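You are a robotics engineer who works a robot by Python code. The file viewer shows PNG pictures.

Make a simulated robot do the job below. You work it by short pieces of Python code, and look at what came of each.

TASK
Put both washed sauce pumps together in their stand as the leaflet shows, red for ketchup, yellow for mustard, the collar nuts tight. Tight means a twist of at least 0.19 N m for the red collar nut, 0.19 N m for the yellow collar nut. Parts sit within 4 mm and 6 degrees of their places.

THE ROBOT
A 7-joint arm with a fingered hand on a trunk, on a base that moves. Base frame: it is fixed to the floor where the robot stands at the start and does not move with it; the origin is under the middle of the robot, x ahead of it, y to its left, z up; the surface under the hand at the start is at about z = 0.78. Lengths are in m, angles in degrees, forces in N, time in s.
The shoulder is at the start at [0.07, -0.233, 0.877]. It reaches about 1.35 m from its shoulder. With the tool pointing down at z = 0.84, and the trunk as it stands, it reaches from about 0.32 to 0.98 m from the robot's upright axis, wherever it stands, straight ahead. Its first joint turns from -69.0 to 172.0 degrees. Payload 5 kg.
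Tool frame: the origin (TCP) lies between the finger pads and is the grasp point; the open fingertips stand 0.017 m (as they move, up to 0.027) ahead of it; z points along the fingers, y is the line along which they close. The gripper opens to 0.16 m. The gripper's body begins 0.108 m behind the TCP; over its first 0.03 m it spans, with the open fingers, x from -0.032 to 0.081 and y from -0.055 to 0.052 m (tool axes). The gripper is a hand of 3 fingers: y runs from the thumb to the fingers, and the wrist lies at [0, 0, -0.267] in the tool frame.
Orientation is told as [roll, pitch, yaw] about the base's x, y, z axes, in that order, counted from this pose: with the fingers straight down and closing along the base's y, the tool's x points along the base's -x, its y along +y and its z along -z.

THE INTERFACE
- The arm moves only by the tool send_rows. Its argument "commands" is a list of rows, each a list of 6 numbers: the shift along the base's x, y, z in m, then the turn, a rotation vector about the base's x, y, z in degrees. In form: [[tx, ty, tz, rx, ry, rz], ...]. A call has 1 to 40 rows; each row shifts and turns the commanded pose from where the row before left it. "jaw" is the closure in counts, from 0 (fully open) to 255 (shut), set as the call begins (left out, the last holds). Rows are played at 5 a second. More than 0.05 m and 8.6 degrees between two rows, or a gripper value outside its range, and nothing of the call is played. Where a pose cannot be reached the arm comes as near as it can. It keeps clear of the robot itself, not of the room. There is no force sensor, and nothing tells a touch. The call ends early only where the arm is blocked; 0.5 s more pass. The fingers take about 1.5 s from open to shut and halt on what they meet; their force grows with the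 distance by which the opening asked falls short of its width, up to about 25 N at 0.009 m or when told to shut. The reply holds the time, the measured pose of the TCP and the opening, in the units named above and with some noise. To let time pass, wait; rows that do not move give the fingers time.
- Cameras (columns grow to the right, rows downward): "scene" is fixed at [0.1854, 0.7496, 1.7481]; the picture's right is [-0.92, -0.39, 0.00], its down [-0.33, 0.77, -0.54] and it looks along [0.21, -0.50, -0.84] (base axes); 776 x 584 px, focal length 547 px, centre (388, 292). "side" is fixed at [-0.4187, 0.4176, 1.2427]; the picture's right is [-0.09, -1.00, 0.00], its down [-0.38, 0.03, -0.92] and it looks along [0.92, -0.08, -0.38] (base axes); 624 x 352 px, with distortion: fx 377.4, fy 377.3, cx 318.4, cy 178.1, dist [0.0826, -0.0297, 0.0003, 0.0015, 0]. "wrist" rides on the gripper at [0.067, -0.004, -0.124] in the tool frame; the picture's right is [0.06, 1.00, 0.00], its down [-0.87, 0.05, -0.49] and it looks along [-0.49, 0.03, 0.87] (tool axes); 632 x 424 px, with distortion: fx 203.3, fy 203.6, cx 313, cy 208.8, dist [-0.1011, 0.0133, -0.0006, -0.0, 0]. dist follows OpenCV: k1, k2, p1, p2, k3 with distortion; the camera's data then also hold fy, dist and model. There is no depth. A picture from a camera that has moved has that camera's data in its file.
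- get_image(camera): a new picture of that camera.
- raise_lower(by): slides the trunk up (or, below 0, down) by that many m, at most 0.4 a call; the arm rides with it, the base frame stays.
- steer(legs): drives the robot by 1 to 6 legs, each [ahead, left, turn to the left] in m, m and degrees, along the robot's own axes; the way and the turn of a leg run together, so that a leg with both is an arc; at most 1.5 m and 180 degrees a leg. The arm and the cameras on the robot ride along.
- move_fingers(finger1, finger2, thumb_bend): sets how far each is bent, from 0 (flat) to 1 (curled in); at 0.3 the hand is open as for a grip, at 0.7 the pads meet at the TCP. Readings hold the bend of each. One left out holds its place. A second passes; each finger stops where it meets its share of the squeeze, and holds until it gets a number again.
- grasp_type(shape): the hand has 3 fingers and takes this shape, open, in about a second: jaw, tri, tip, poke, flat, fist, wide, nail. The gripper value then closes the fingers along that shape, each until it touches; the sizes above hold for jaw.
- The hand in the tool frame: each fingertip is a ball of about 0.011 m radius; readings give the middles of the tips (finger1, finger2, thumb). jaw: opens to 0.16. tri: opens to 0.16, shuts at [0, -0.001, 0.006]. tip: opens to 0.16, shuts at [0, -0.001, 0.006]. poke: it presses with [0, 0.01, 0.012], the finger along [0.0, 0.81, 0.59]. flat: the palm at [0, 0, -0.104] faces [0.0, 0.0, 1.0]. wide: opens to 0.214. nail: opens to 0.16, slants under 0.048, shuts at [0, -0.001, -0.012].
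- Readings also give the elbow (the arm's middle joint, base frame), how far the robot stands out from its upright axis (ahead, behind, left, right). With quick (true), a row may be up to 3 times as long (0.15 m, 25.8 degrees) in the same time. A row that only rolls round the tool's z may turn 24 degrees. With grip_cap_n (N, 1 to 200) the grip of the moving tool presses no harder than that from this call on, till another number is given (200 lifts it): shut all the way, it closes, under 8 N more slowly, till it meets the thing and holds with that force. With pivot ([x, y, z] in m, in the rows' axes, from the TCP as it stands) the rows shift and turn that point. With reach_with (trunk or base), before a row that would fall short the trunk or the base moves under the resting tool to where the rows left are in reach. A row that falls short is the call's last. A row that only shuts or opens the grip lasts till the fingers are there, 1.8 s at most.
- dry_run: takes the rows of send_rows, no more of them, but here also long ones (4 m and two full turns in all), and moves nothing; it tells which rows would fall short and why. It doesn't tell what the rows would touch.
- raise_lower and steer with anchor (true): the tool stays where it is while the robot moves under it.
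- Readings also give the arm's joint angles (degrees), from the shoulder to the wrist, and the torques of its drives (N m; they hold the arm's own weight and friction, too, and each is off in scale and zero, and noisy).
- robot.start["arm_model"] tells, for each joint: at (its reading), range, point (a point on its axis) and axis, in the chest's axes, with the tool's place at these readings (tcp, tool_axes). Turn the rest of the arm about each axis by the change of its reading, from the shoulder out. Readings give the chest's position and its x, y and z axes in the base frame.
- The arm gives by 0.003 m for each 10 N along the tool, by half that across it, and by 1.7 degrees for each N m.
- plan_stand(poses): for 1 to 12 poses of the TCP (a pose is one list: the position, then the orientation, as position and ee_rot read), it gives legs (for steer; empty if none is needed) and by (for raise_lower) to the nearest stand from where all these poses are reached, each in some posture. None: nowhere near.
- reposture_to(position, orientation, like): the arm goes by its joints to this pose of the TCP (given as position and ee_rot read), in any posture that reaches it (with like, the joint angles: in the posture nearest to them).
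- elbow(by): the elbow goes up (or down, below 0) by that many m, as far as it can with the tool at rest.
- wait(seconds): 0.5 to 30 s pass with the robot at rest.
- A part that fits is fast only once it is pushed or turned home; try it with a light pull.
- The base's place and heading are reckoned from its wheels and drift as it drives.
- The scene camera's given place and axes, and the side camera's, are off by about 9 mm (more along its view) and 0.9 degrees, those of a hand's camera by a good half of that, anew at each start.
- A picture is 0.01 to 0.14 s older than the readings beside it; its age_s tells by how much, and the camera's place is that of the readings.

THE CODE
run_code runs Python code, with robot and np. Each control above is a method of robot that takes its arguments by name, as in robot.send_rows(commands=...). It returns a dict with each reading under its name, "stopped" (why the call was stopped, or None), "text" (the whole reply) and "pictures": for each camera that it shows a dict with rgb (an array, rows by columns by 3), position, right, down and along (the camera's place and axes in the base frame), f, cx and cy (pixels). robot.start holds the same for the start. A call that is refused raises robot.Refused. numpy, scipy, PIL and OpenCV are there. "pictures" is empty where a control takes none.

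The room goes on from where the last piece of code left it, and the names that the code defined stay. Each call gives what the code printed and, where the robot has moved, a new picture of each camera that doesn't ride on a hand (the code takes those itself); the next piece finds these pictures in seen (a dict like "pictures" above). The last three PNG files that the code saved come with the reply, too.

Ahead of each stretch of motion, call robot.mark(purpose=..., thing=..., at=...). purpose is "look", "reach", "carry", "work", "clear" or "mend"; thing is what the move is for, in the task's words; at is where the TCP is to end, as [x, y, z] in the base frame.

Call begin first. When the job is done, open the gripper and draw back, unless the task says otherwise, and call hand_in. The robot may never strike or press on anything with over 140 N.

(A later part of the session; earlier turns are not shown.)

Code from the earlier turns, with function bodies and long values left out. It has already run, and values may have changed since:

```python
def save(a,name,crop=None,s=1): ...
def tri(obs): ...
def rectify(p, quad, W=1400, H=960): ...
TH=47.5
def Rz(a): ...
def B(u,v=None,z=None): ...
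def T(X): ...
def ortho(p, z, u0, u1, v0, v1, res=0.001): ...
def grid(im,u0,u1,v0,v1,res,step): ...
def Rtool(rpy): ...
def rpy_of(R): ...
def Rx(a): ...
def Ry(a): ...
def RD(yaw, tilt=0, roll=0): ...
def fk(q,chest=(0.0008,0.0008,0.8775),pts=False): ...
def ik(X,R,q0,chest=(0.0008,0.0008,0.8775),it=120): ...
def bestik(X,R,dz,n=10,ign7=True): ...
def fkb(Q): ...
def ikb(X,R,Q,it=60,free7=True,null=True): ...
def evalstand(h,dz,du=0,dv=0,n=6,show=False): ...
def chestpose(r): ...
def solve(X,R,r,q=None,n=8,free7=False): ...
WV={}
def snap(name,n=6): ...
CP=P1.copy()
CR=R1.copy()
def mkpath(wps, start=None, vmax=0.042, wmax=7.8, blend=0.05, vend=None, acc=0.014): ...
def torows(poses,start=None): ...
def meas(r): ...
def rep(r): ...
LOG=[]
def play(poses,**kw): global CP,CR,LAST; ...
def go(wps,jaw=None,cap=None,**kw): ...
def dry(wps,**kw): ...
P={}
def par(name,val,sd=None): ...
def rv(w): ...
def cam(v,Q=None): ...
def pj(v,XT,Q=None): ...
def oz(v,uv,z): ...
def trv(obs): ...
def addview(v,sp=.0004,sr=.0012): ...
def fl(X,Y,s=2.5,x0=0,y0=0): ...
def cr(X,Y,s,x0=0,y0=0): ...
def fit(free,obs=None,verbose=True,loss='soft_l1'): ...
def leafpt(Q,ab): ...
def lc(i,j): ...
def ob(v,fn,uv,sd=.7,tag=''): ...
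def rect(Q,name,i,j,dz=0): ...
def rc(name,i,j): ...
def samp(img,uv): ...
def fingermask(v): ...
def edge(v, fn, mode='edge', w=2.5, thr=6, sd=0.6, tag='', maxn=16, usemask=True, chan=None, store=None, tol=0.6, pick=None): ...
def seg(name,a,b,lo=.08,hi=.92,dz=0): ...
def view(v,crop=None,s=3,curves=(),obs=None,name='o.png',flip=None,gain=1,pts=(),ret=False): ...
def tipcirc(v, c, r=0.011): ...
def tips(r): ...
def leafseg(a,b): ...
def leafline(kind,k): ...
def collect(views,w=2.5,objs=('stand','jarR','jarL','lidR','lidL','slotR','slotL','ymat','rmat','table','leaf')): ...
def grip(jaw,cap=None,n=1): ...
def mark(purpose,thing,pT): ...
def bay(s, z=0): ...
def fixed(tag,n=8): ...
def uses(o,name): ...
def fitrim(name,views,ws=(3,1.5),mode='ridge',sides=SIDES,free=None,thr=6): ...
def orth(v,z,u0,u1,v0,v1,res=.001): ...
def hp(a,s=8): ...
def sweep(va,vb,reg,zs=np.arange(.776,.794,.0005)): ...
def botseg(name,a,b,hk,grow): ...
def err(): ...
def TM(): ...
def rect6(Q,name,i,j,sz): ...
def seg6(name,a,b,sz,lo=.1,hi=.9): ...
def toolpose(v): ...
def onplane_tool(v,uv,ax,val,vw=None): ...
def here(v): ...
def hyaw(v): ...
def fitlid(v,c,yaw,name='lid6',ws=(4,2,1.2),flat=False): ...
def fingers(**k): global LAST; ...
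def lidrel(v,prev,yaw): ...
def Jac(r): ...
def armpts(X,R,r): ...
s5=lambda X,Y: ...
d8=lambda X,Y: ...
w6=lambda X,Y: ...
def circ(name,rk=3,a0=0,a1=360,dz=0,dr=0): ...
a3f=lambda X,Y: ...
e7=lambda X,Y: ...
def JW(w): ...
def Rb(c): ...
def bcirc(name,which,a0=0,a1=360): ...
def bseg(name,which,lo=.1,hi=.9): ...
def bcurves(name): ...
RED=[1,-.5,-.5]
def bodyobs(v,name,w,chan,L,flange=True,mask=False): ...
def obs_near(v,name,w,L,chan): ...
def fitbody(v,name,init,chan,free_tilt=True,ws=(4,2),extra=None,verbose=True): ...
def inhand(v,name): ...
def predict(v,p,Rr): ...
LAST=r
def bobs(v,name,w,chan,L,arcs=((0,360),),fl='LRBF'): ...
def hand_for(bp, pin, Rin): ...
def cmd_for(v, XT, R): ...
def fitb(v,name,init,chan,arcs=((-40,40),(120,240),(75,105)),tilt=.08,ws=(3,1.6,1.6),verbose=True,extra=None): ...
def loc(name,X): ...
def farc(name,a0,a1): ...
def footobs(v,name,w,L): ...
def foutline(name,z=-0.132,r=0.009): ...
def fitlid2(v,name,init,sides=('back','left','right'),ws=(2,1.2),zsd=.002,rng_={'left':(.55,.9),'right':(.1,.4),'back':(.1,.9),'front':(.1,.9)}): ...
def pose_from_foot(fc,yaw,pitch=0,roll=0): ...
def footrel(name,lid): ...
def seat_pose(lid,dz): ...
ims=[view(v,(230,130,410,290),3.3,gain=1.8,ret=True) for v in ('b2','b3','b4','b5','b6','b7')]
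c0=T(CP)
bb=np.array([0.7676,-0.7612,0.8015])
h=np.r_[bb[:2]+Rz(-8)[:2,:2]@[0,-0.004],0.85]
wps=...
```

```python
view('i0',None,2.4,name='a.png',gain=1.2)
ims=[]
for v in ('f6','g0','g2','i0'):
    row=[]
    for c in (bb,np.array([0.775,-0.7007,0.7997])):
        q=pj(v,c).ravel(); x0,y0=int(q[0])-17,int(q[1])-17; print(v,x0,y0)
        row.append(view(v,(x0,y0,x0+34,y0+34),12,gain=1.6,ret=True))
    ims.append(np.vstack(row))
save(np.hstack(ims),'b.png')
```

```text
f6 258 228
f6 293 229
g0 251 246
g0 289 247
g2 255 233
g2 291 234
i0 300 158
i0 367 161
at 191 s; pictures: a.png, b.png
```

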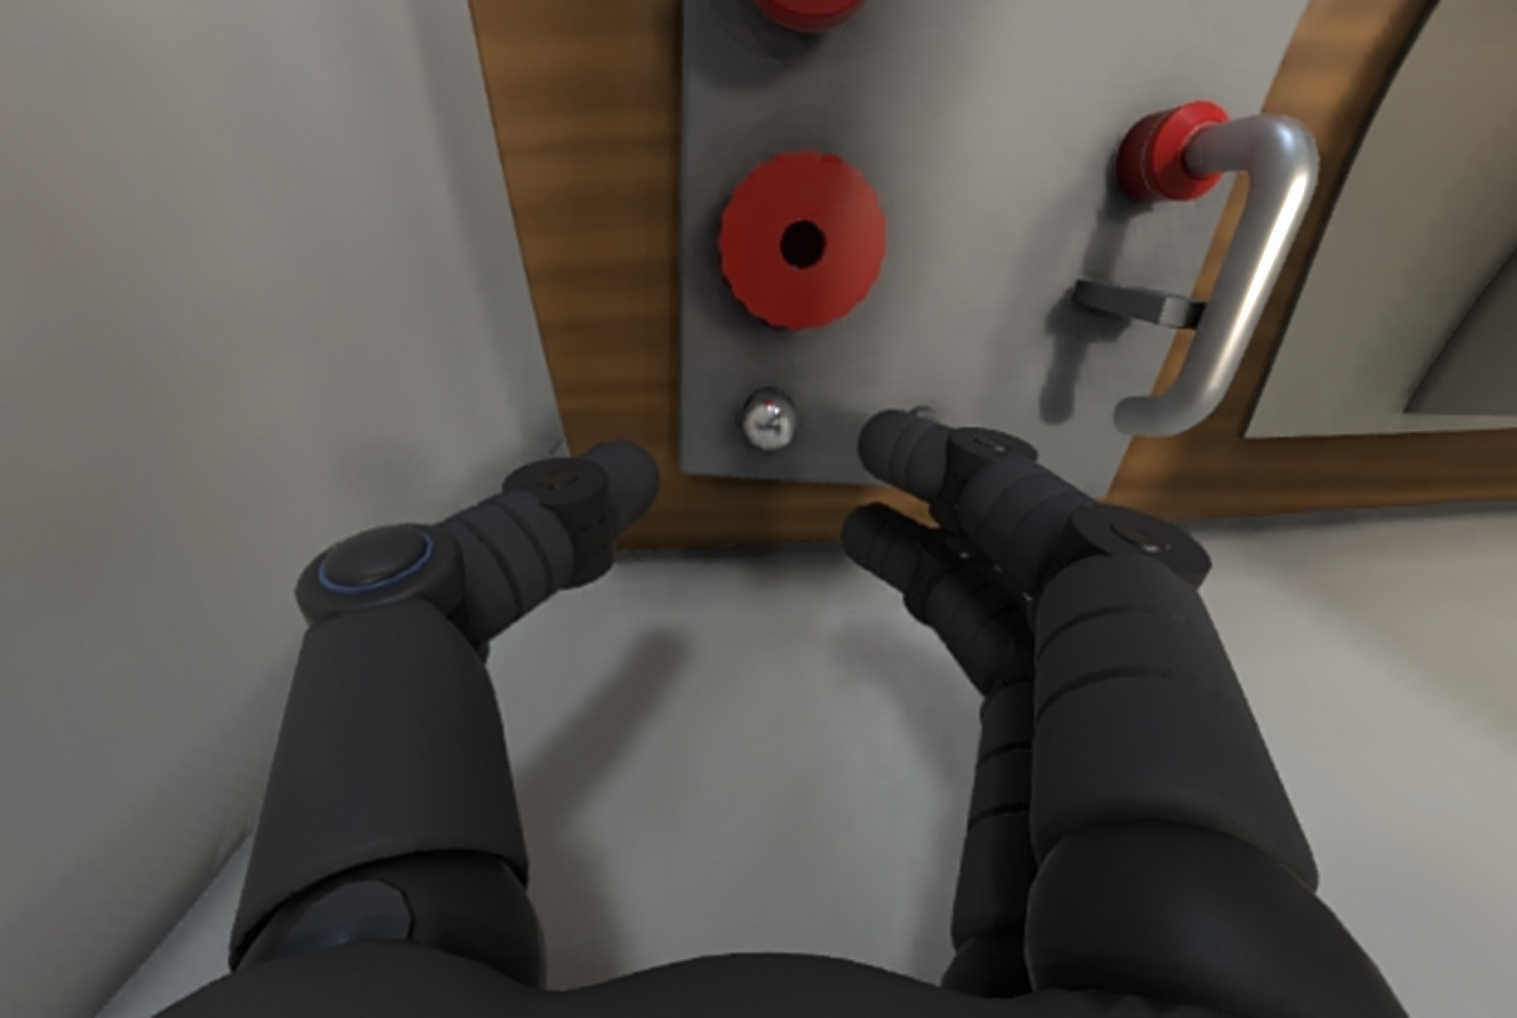

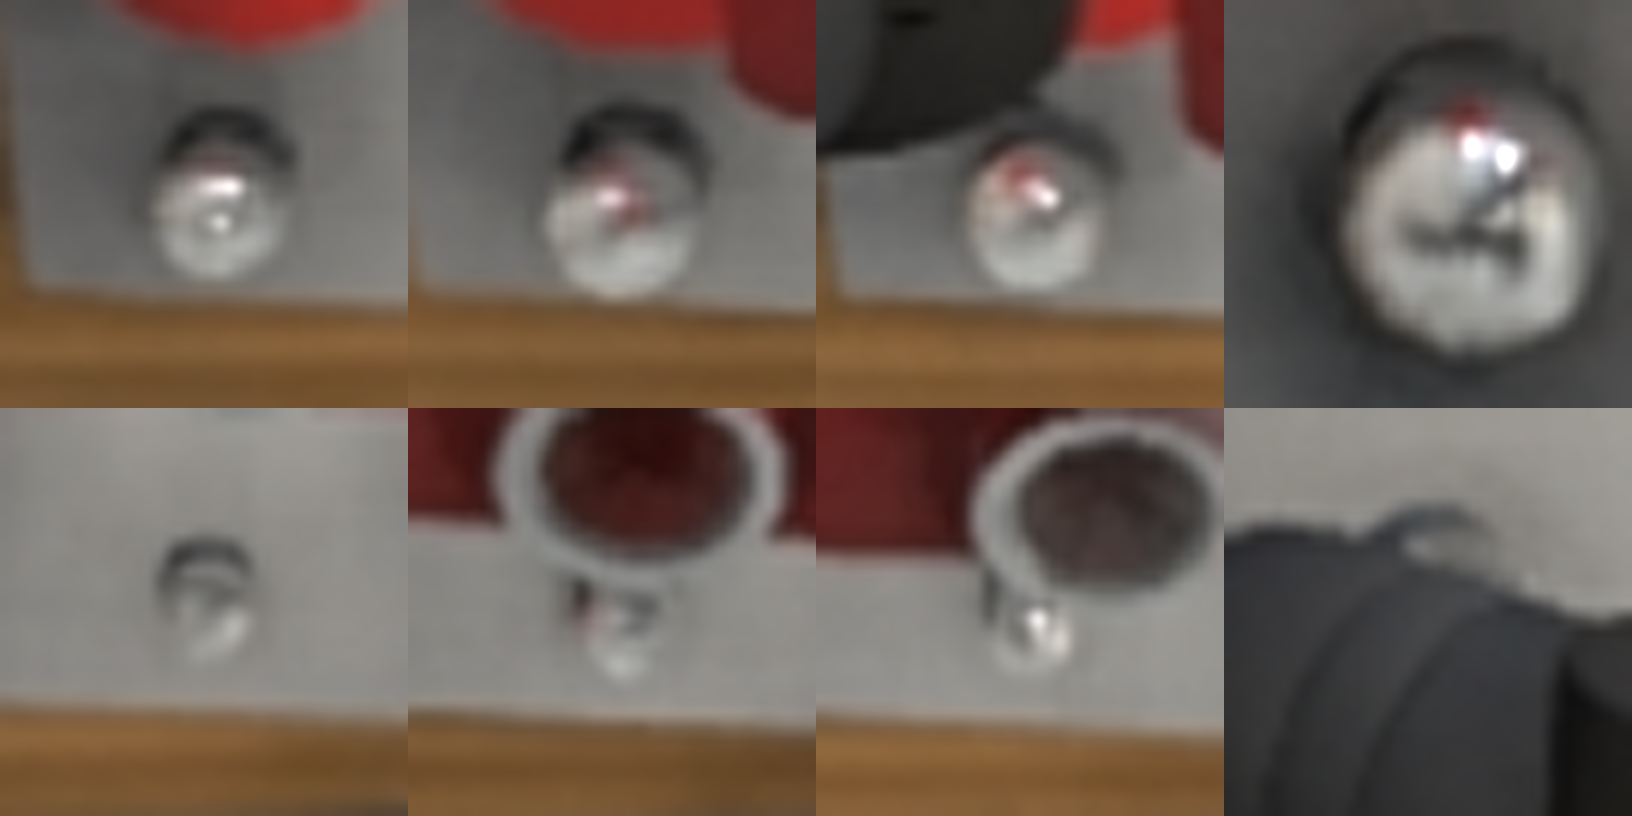

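```python
ob=[('f6',cr(218,212,12,258,228)),('g0',cr(214,220,12,251,246)),('g2',cr(221,220,12,255,233)),('i0',cr(246,224,12,300,158))]
Xb,e=trv(ob); print(Xb,e)
oc=[('f6',cr(30,290,12,258,228)),('g0',cr(17,288,12,251,246)),('g2',cr(22,297,12,255,233)),('i0',cr(420,684,5,200,60))]
print(trv(oc))
o=T(cam('i0')['position']); print('r',np.linalg.norm(Xb-o)*10.8/203.3/1.02)
os_=[('f6',cr(208,615-408,12,293,229)),('g0',cr(620-408,630-408,12,289,247)),('g2',cr(1032-816,632-408,12,291,234))]
print([oz(v,uv,0.7997) for v,uv in os_],[oz(v,uv,0.8015) for v,uv in ob])
print(here('i0'),T(CP))
```

```text
[ 0.7672 -0.76    0.8023] [0.0013, 0.0005, 0.0003, 0.0014]
(array([ 0.791 , -0.7971,  0.7897]), [0.0014, 0.0006, 0.0003, 0.0008])
r 0.009389849125162572
[array([ 0.7744, -0.7012,  0.7997]), array([ 0.7768, -0.7015,  0.7997]), array([ 0.7759, -0.7003,  0.7997])] [array([ 0.7666, -0.761 ,  0.8015]), array([ 0.7684, -0.7608,  0.8015]), array([ 0.7676, -0.7601,  0.8015]), array([ 0.7685, -0.759 ,  0.8015])]
[ 0.7707 -0.7651  0.8496] [ 0.767  -0.7652  0.85  ]
at 191 s; pictures: none, as the robot has not moved
```

```python
ball=oz('i0',cr(246,224,12,300,158),0.802); print(ball)
tgt=ball+Rz(-8)@np.array([0,-0.0031,0.0062])
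Xc,Rc=cmd_for('i0',tgt,RD(-8)); print(T(Xc)-T(CP))
r=go([(Xc+[0,0,0.012],Rc,0.016),(Xc,Rc,0.006)],jaw=JW(0.028),blend=0.005); print(r['fingertips'])
snap('i1'); print(here('i1'))
X,R=toolpose('i1'); tp=T(X+np.array(LAST['fingertips'])@R.T)
view('i1',(260,160,380,260),9,[tipcirc('i1',ball,0.0094)]+[tipcirc('i1',t) for t in tp],name='a.png',gain=1.8)
```

```text
[ 0.7683 -0.759   0.802 ]
[-0.0028  0.003  -0.0414]
t 192.5 T [ 0.7666 -0.7628  0.8093] err mm [ 2.3 -0.7  0.7] rot err [-0.2 -0.1 -0.2] w 0.0263 bend [0.64, 0.64, 0.63] stop None
   q [92.5, 33.5, -125.8, 35.6, -69.9, 28.2, 4.0] tq [41.21, -1.8, 12.3, -11.07, 0.09, 0.42, 0.26]
[[0.0153, 0.0229, 0.0059], [-0.0146, 0.0231, 0.0061], [0.0006, -0.0256, 0.0059]]
[ 0.7657 -0.7634  0.809 ]
at 192 s; pictures: scene, side, a.png
```

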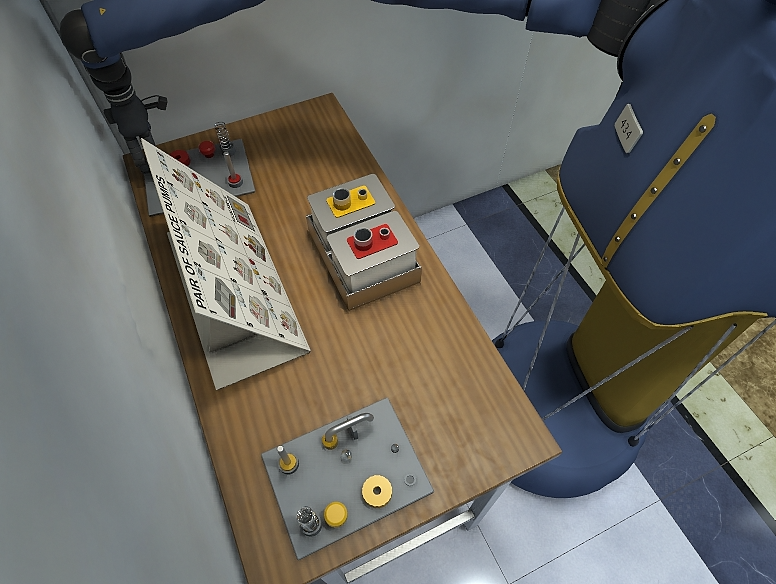

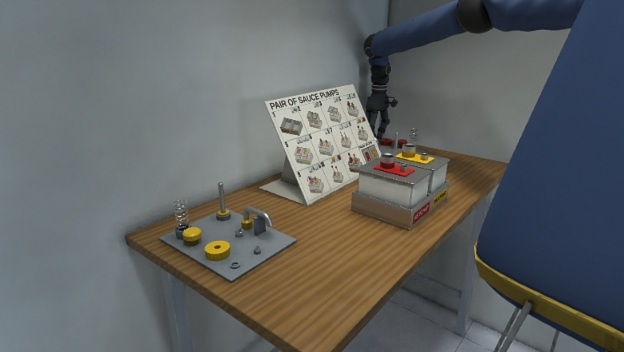

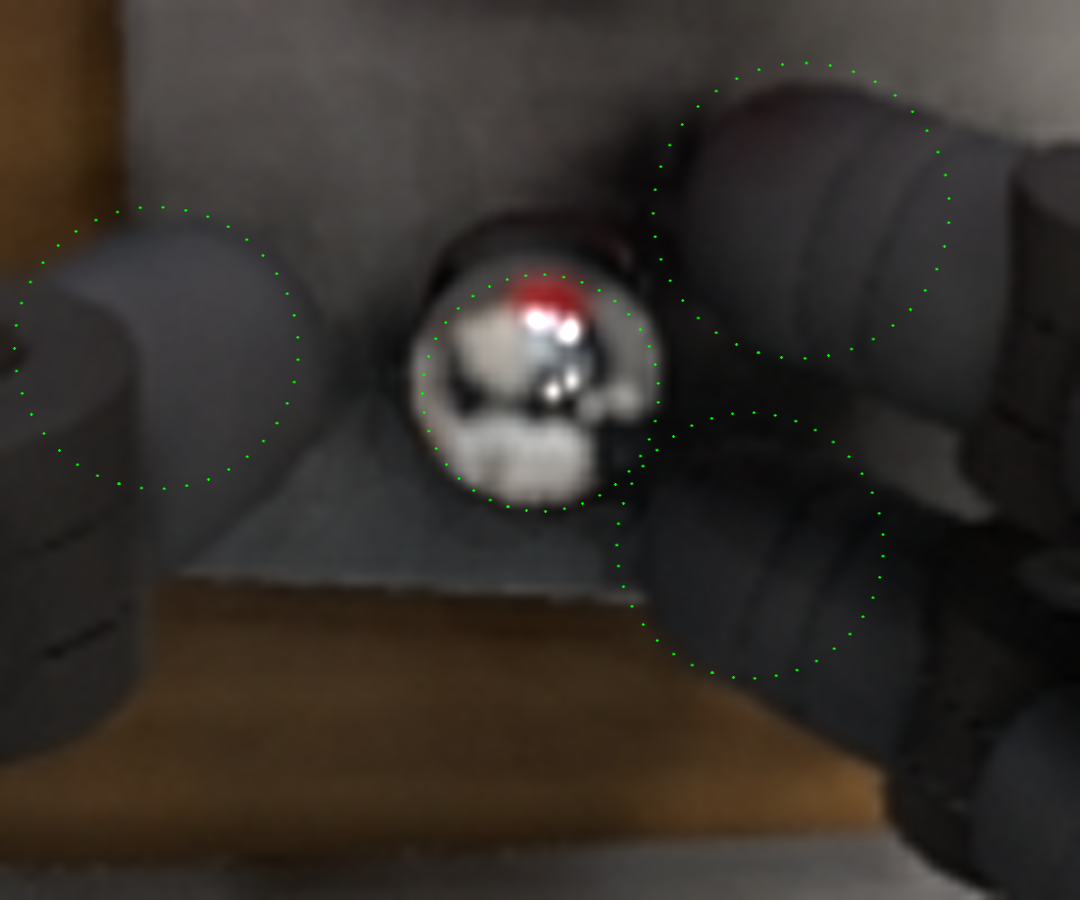

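```python
r=grip(255,5)
snap('i2'); 
X,R=toolpose('i2'); tp=T(X+np.array(LAST['fingertips'])@R.T)
view('i2',(260,160,380,260),9,[tipcirc('i2',t) for t in tp],name='a.png',gain=2.2)
```

```text
t 194.4 T [ 0.7654 -0.7639  0.8103] err mm [ 1.1 -1.7  1.7] rot err [-0.2 -0.2 -0.4] w 0.0061 bend [0.7, 0.67, 0.68] stop None
   q [92.7, 33.8, -125.6, 36.2, -69.8, 27.8, 4.2] tq [40.44, -1.57, 12.6, -9.39, -0.43, 0.42, 0.27]
   tips [[0.0148, 0.0115, 0.0066], [-0.0149, 0.0159, 0.0065], [-0.0001, -0.0165, 0.0051]]
at 194 s; pictures: scene, side, a.png
```

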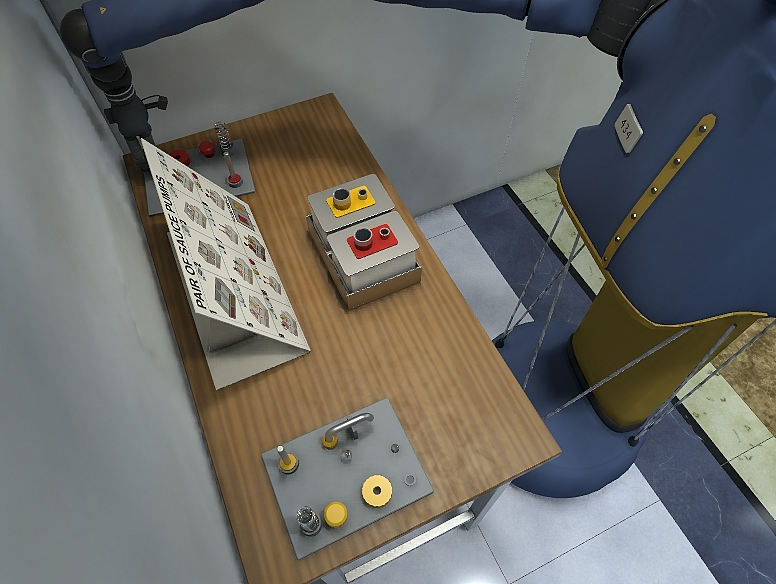

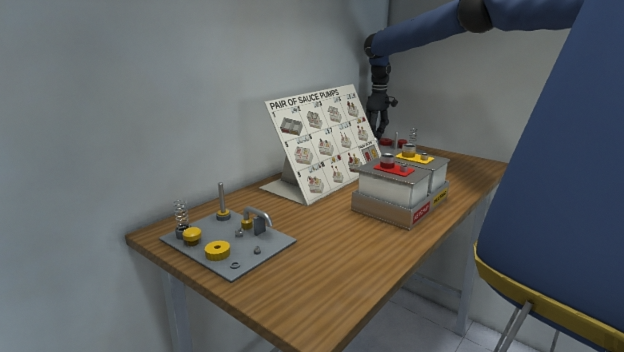

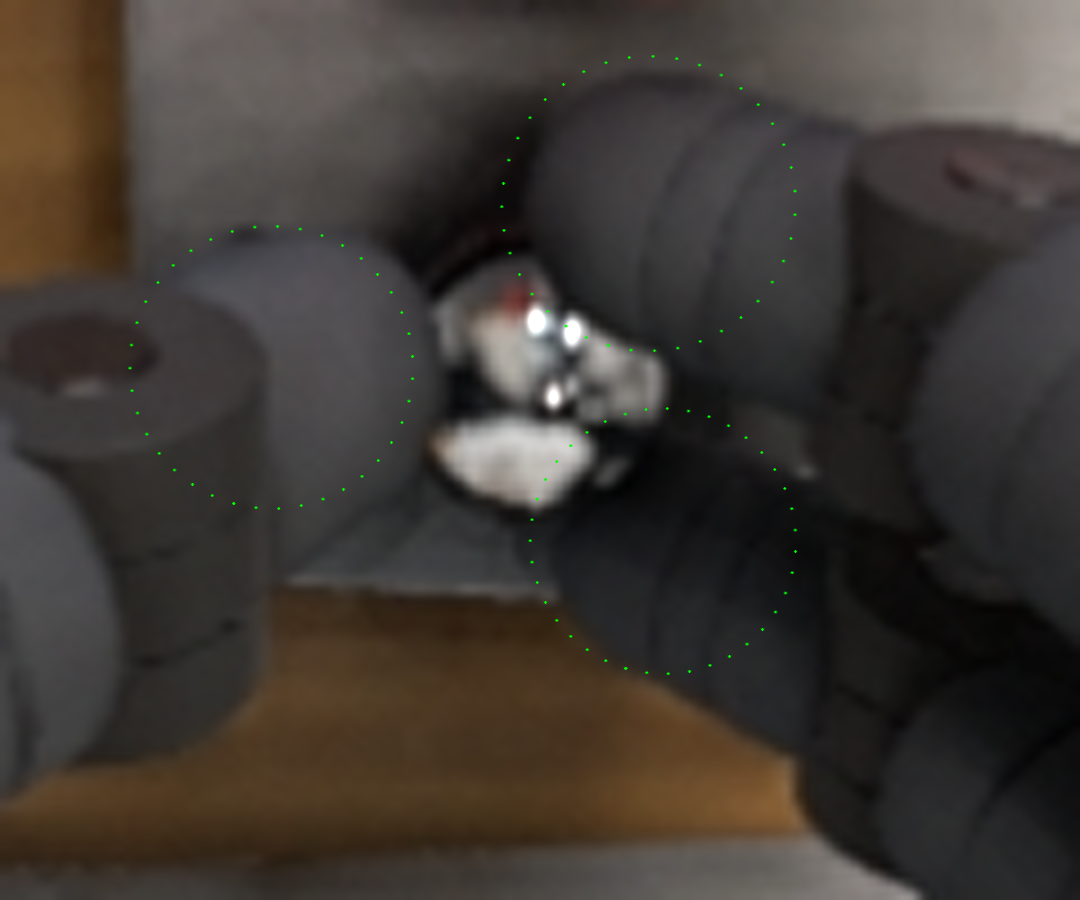

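```python
mark('carry','big ball',[0.4375,-0.237,0.9545])
r=go([(CP+[0,0,0.015],None,0.006)]); print(r['fingertips'])
snap('i3'); 
view('i3',(260,160,380,260),9,name='a.png',gain=2.2)
```

```text
t 195.4 T [ 0.7659 -0.7629  0.8233] err mm [ 1.7 -0.7 -0.3] rot err [-0.2 -0.2 -0.4] w 0.0064 bend [0.7, 0.67, 0.68] stop None
   q [93.7, 33.9, -125.6, 36.6, -70.8, 27.8, 4.0] tq [41.47, -2.09, 12.85, -11.15, -0.13, 0.4, 0.23]
[[0.0148, 0.0115, 0.0066], [-0.0149, 0.0159, 0.0065], [0.0005, -0.0156, 0.0054]]
at 195 s; pictures: scene, side, a.png
```

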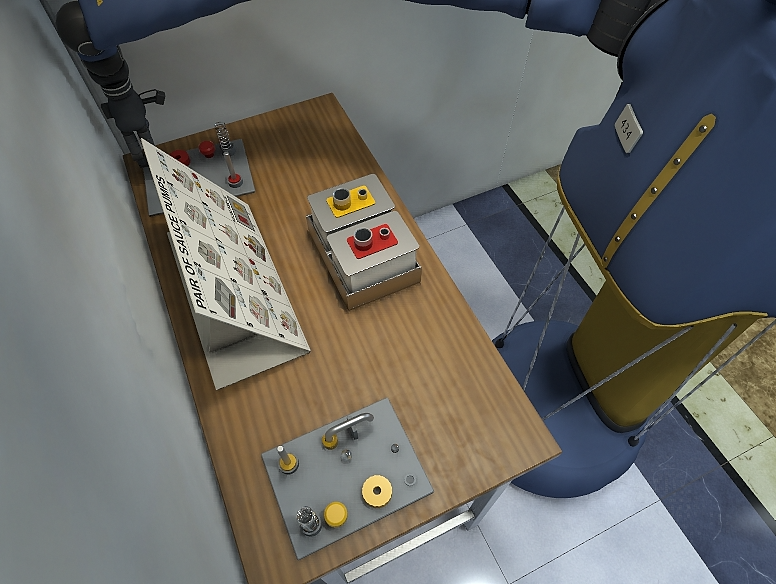

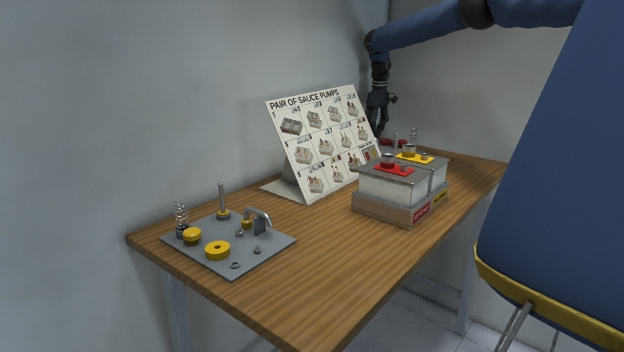

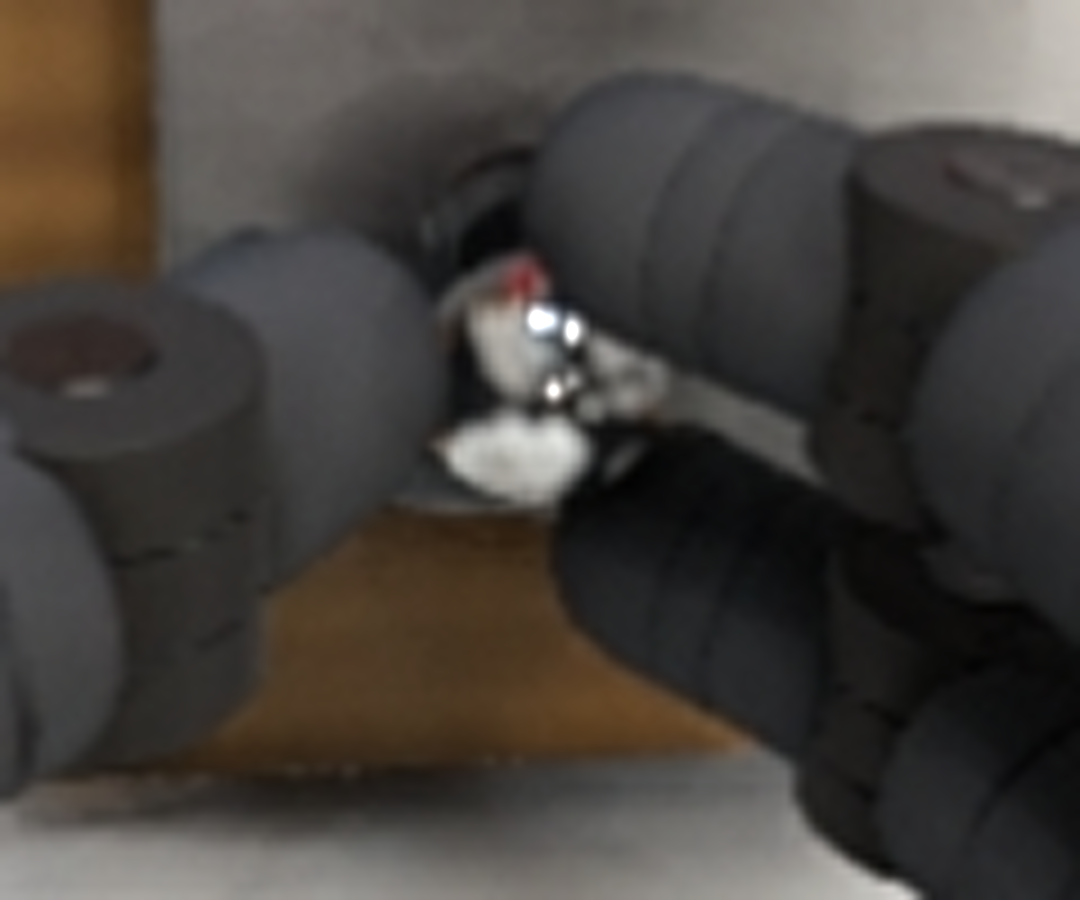

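```python
def toolpt(v,uv,zt):
    # point in tool axes on the ray through uv, at tool z = zt
    X,R=toolpose(v); c=cam(v); o=R.T@(np.array(c['position'])-X); d=R.T@(B(oz(v,uv,0.5))-np.array(c['position'])); return o+d*(zt-o[2])/d[2]
pb=toolpt('i3',cr(540,380,9,260,160),0.007); print(pb)
def tcp_for(pT,yaw,pt): return np.array(pT)-Rz(-TH)@RD(yaw)@pt
tg=tcp_for([0.4378,-0.2338,0.95],0,pb); tg[2]=0.9555; c0=T(CP)
wps=[(B([c0[0],c0[1],0.94]),None,0.03),(B([0.60,-0.66,1.0]),RD(-5)),(B([0.45,-0.42,1.0]),RD(0)),(B([tg[0],tg[1],0.995]),RD(0)),(B(tg),RD(0),0.015)]
r=go(wps,blend=[0.05,0.08,0.08,0.025],acc=0.01); print(r['fingertips'])
snap('i4')
view('i4',(220,130,420,290),6,bcurves('bR'),name='a.png',gain=1.5)
```

```text
[-0.0008  0.0046  0.007 ]
t 201.2 T [ 0.4363 -0.2375  0.9552] err mm [-0.7  0.9 -0.3] rot err [-0.1  0.  -0.3] w 0.0064 bend [0.7, 0.67, 0.68] stop None
   q [116.8, 39.6, -117.7, 134.2, -69.1, 7.7, 80.3] tq [28.11, -8.37, 21.76, -3.49, 0.03, 0.34, 0.23]
[[0.0148, 0.0115, 0.0066], [-0.0149, 0.0159, 0.0065], [0.0005, -0.0156, 0.0054]]
at 201 s; pictures: scene, side, a.png
```

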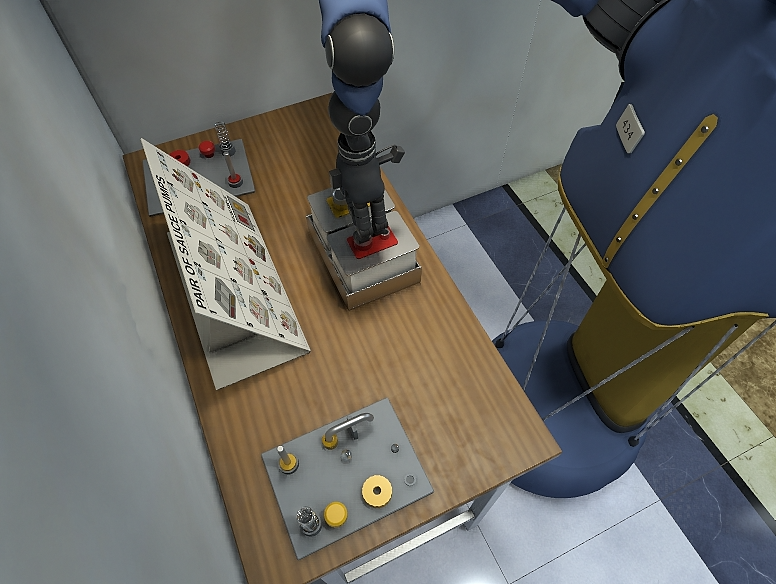

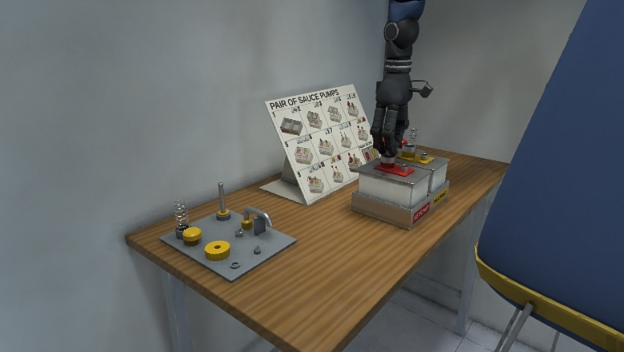

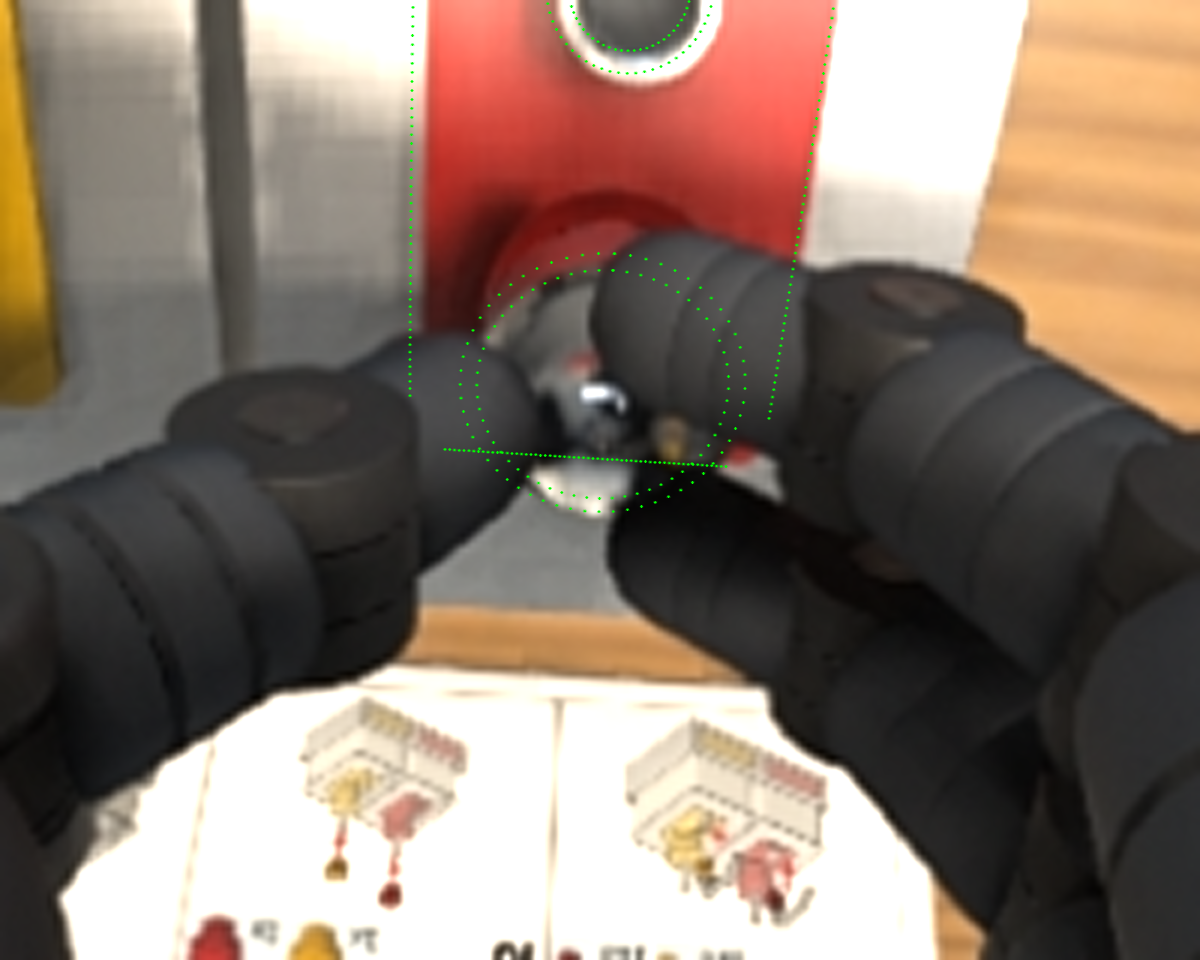

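```python
fixed('i4')
view('Si4',(315,405,385,475),14,name='a.png',gain=1.2)
view('Di4',(225,200,285,250),18,name='b.png',gain=1.4)
view('h0',(330,175,390,265),11,name='c.png',gain=1.5)
```

```text
at 201 s; pictures: a.png, b.png, c.png
```

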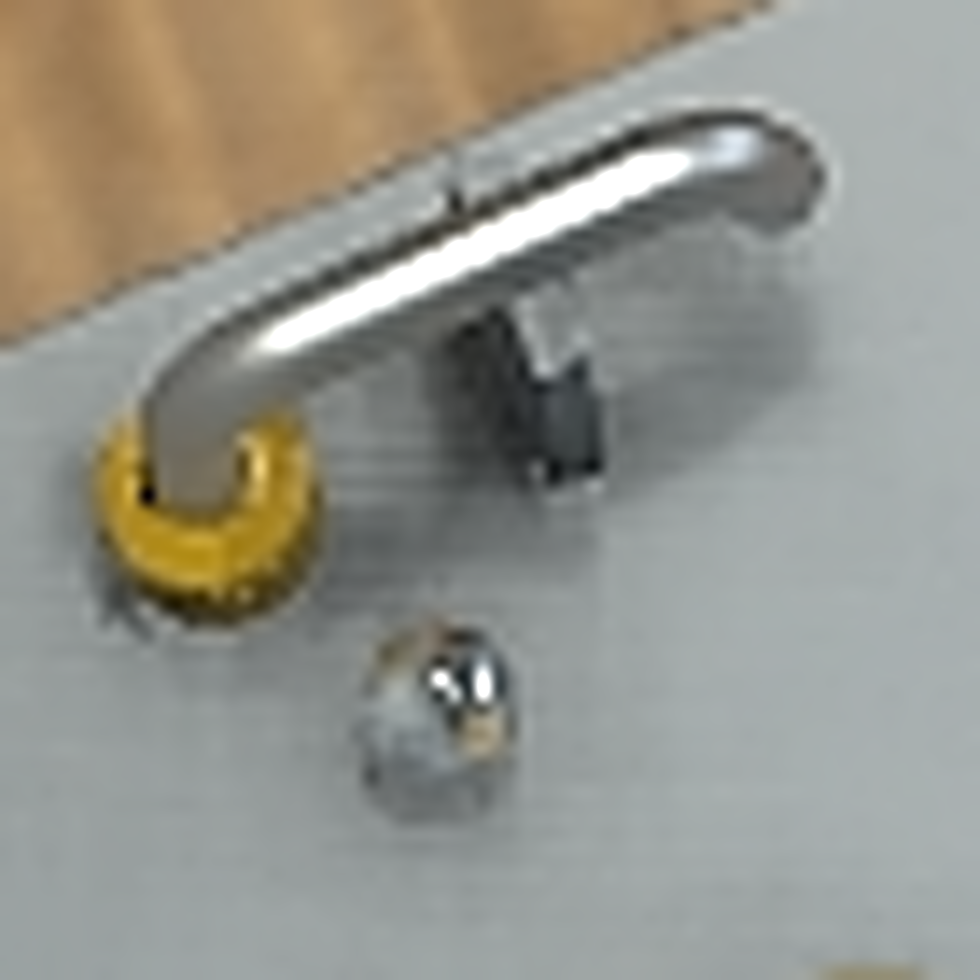

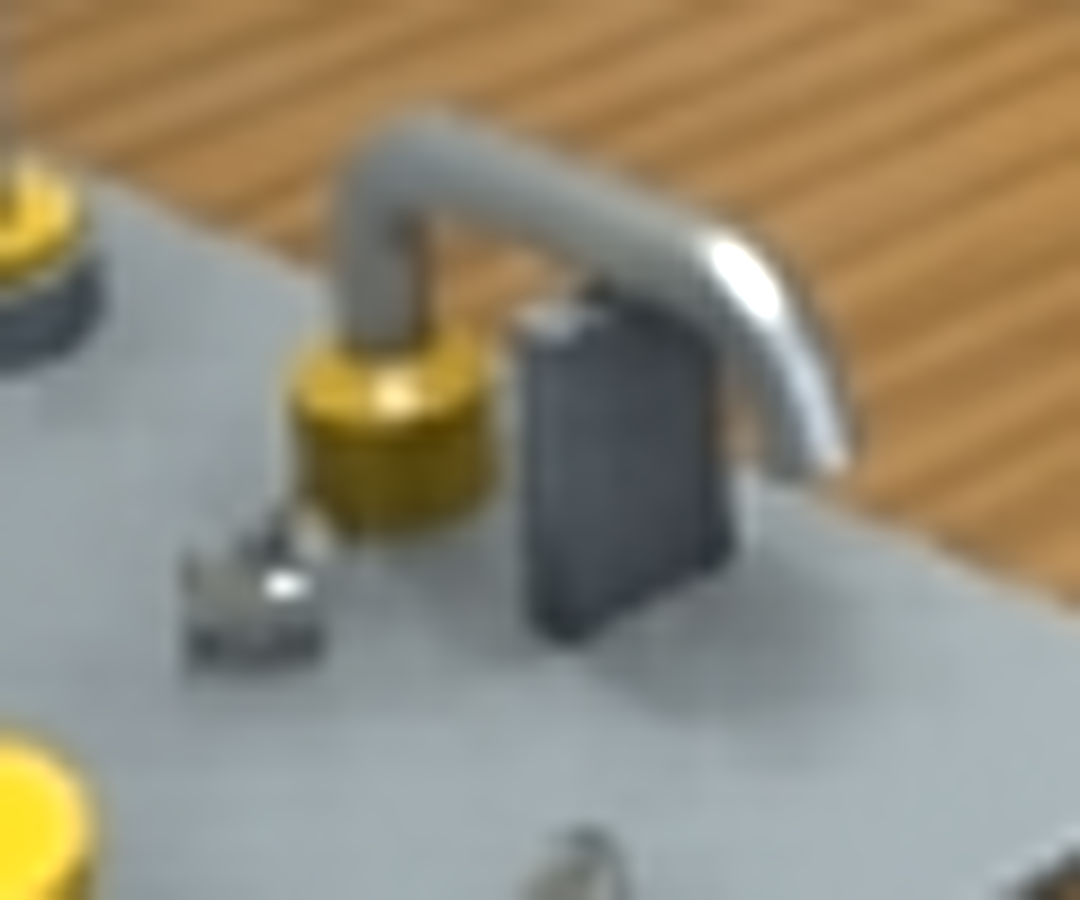

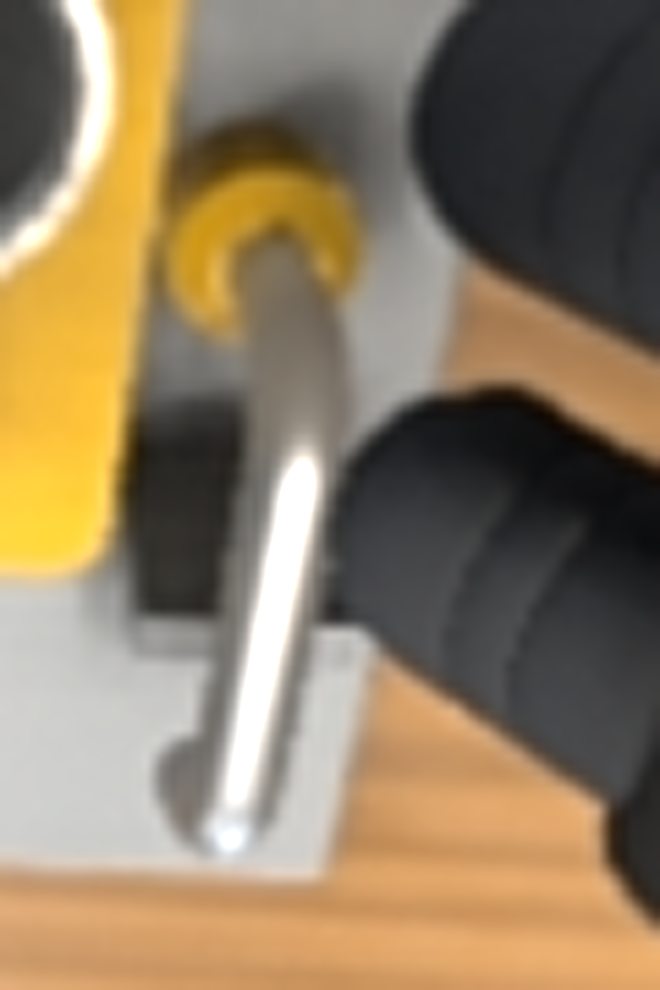

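```python
S=lambda X,Y:('Si4',cr(X,Y,14,315,405)); D=lambda X,Y:('Di4',cr(X,Y,18,225,200)); H=lambda X,Y:('h0',cr(X,Y,11,330,175))
print('socket top',trv([S(203,490),D(390,378),H(263,255)]))
print('block top near',trv([S(565,365),D(545,335),H(138,635)]))
print('block bottom near',trv([S(568,478),D(562,632)]))
print('tube end',trv([S(778,195),D(808,462),H(195,775)]))
print('tube bend',trv([S(215,365),D(410,160)]), 'bend2',trv([S(700,160),D(735,275),H(232,815)]))
print('ball',trv([S(440,703),D(255,580)]), oz(*S(440,703),0.799),oz(*S(440,703),0.802))
print(oz(*H(365,640),0.829))
```

```text
socket top (array([0.6442, 0.0639, 0.8058]), [0.0002, 0.0, 0.0002])
block top near (array([0.5987, 0.0781, 0.833 ]), [0.0001, 0.0008, 0.0007])
block bottom near (array([0.6003, 0.077 , 0.7892]), [0.0009, 0.0009])
tube end (array([0.5649, 0.0654, 0.8213]), [0.0009, 0.0003, 0.0007])
tube bend (array([0.6383, 0.0621, 0.8395]), [0.0007, 0.0007]) bend2 (array([0.5757, 0.0649, 0.8436]), [0.0018, 0.0011, 0.0014])
ball (array([0.628 , 0.1006, 0.7985]), [0.001, 0.001]) [0.6276 0.0998 0.799 ] [0.6277 0.1007 0.802 ]
[0.597  0.0462 0.829 ]
at 201 s; pictures: none, as the robot has not moved
```

```python
mark('clear','big ball',T(CP)+[0,0,0.04])
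r=grip(JW(0.026))
snap('i5'); fixed('i5')
L=fitb('i5','bR',P['bR']+[0.0013,0.0013,0,0,0,0],RED,tilt=1e-4,ws=(3,1.6,1.3),arcs=((-60,60),(120,240)))
view('i5',(220,90,420,290),5,bcurves('bR'),obs=L,name='a.png',gain=1.5)
```

```text
t 202.4 T [ 0.4365 -0.2373  0.9551] err mm [-0.4  1.1 -0.4] rot err [-0.1  0.  -0.3] w 0.026 bend [0.64, 0.63, 0.64] stop None
   q [116.8, 39.6, -117.7, 134.2, -69.1, 7.7, 80.3] tq [27.7, -8.63, 21.25, -3.18, -0.06, 0.33, 0.24]
   tips [[0.015, 0.0242, 0.0074], [-0.0148, 0.0239, 0.0067], [0.0001, -0.0248, 0.0049]]
bR [ 0.4391 -0.2325  0.9333] [179.7    0.25  -0.24] sd [0.12 0.12 0.31] [0.19 0.01 0.01] rms 0.18 8 inhand [-0.0022  0.0066  0.0212]
at 202 s; pictures: scene, side, a.png
```

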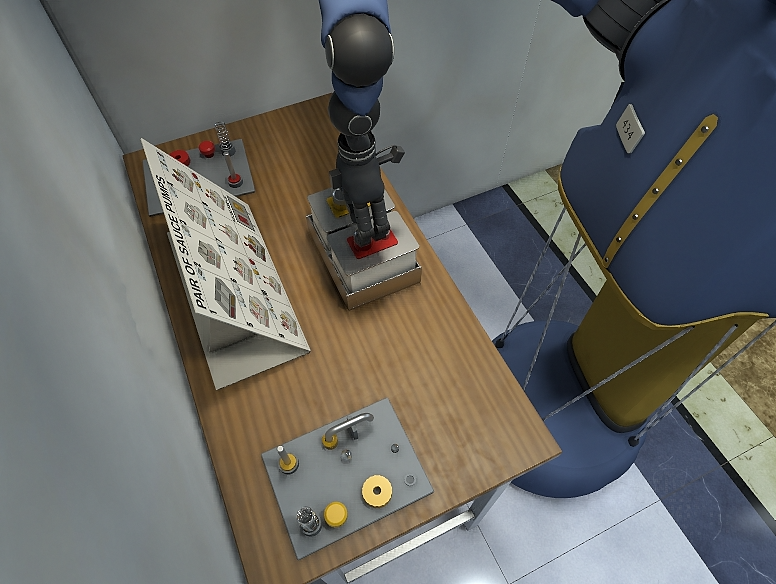

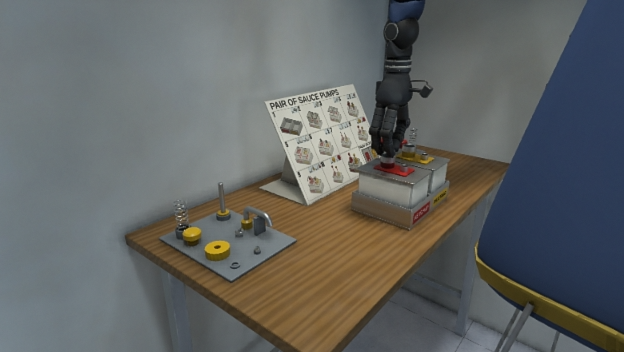

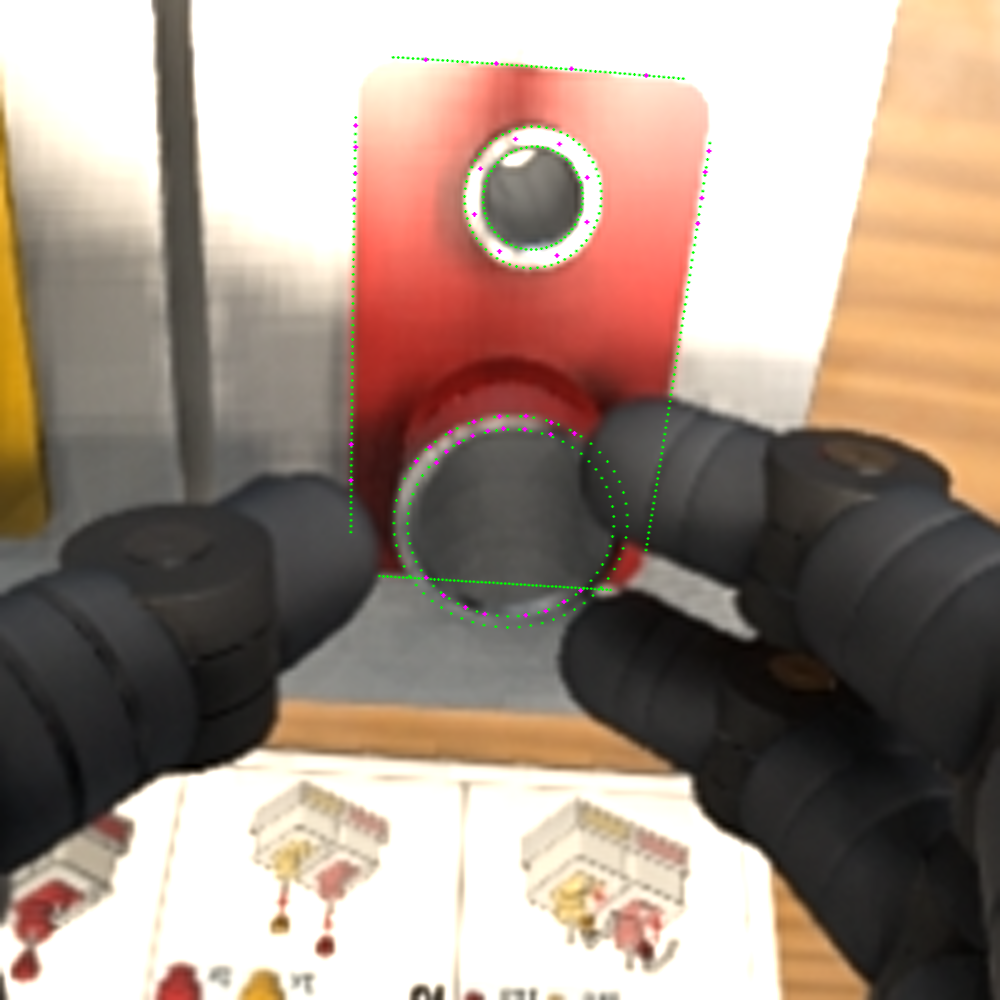

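```python
c0=T(CP); by=np.array([0.6277,0.1003,0.80]); pbig=np.array([0,0.0046,0.007]); h=tcp_for(by,70,pbig); h[2]=0.865
mark('reach','big ball',[h[0],h[1],0.807])
wps=[(B(c0+[0,0,0.025]),RD(3),0.03),(B([0.55,-0.02,0.97]),RD(50)),(B([h[0],h[1],0.93]),RD(70)),(B(h),RD(70),0.025)]
r=go(wps,blend=[0.02,0.08,0.035])
snap('j0')
view('j0',(220,90,420,290),5,[tipcirc('j0',by,0.01)],name='a.png',gain=1.3)
```

```text
t 205.9 T [0.634 0.098 0.865] err mm [ 2.  -0.8  0. ] rot err [ 0.   0.1 -0.2] w 0.026 bend [0.64, 0.63, 0.64] stop None
   q [106.6, -1.6, -117.7, 95.8, -60.4, 13.6, 16.1] tq [36.67, 8.56, 24.02, -5.87, 0.09, 0.31, 0.25]
at 206 s; pictures: scene, side, a.png
```

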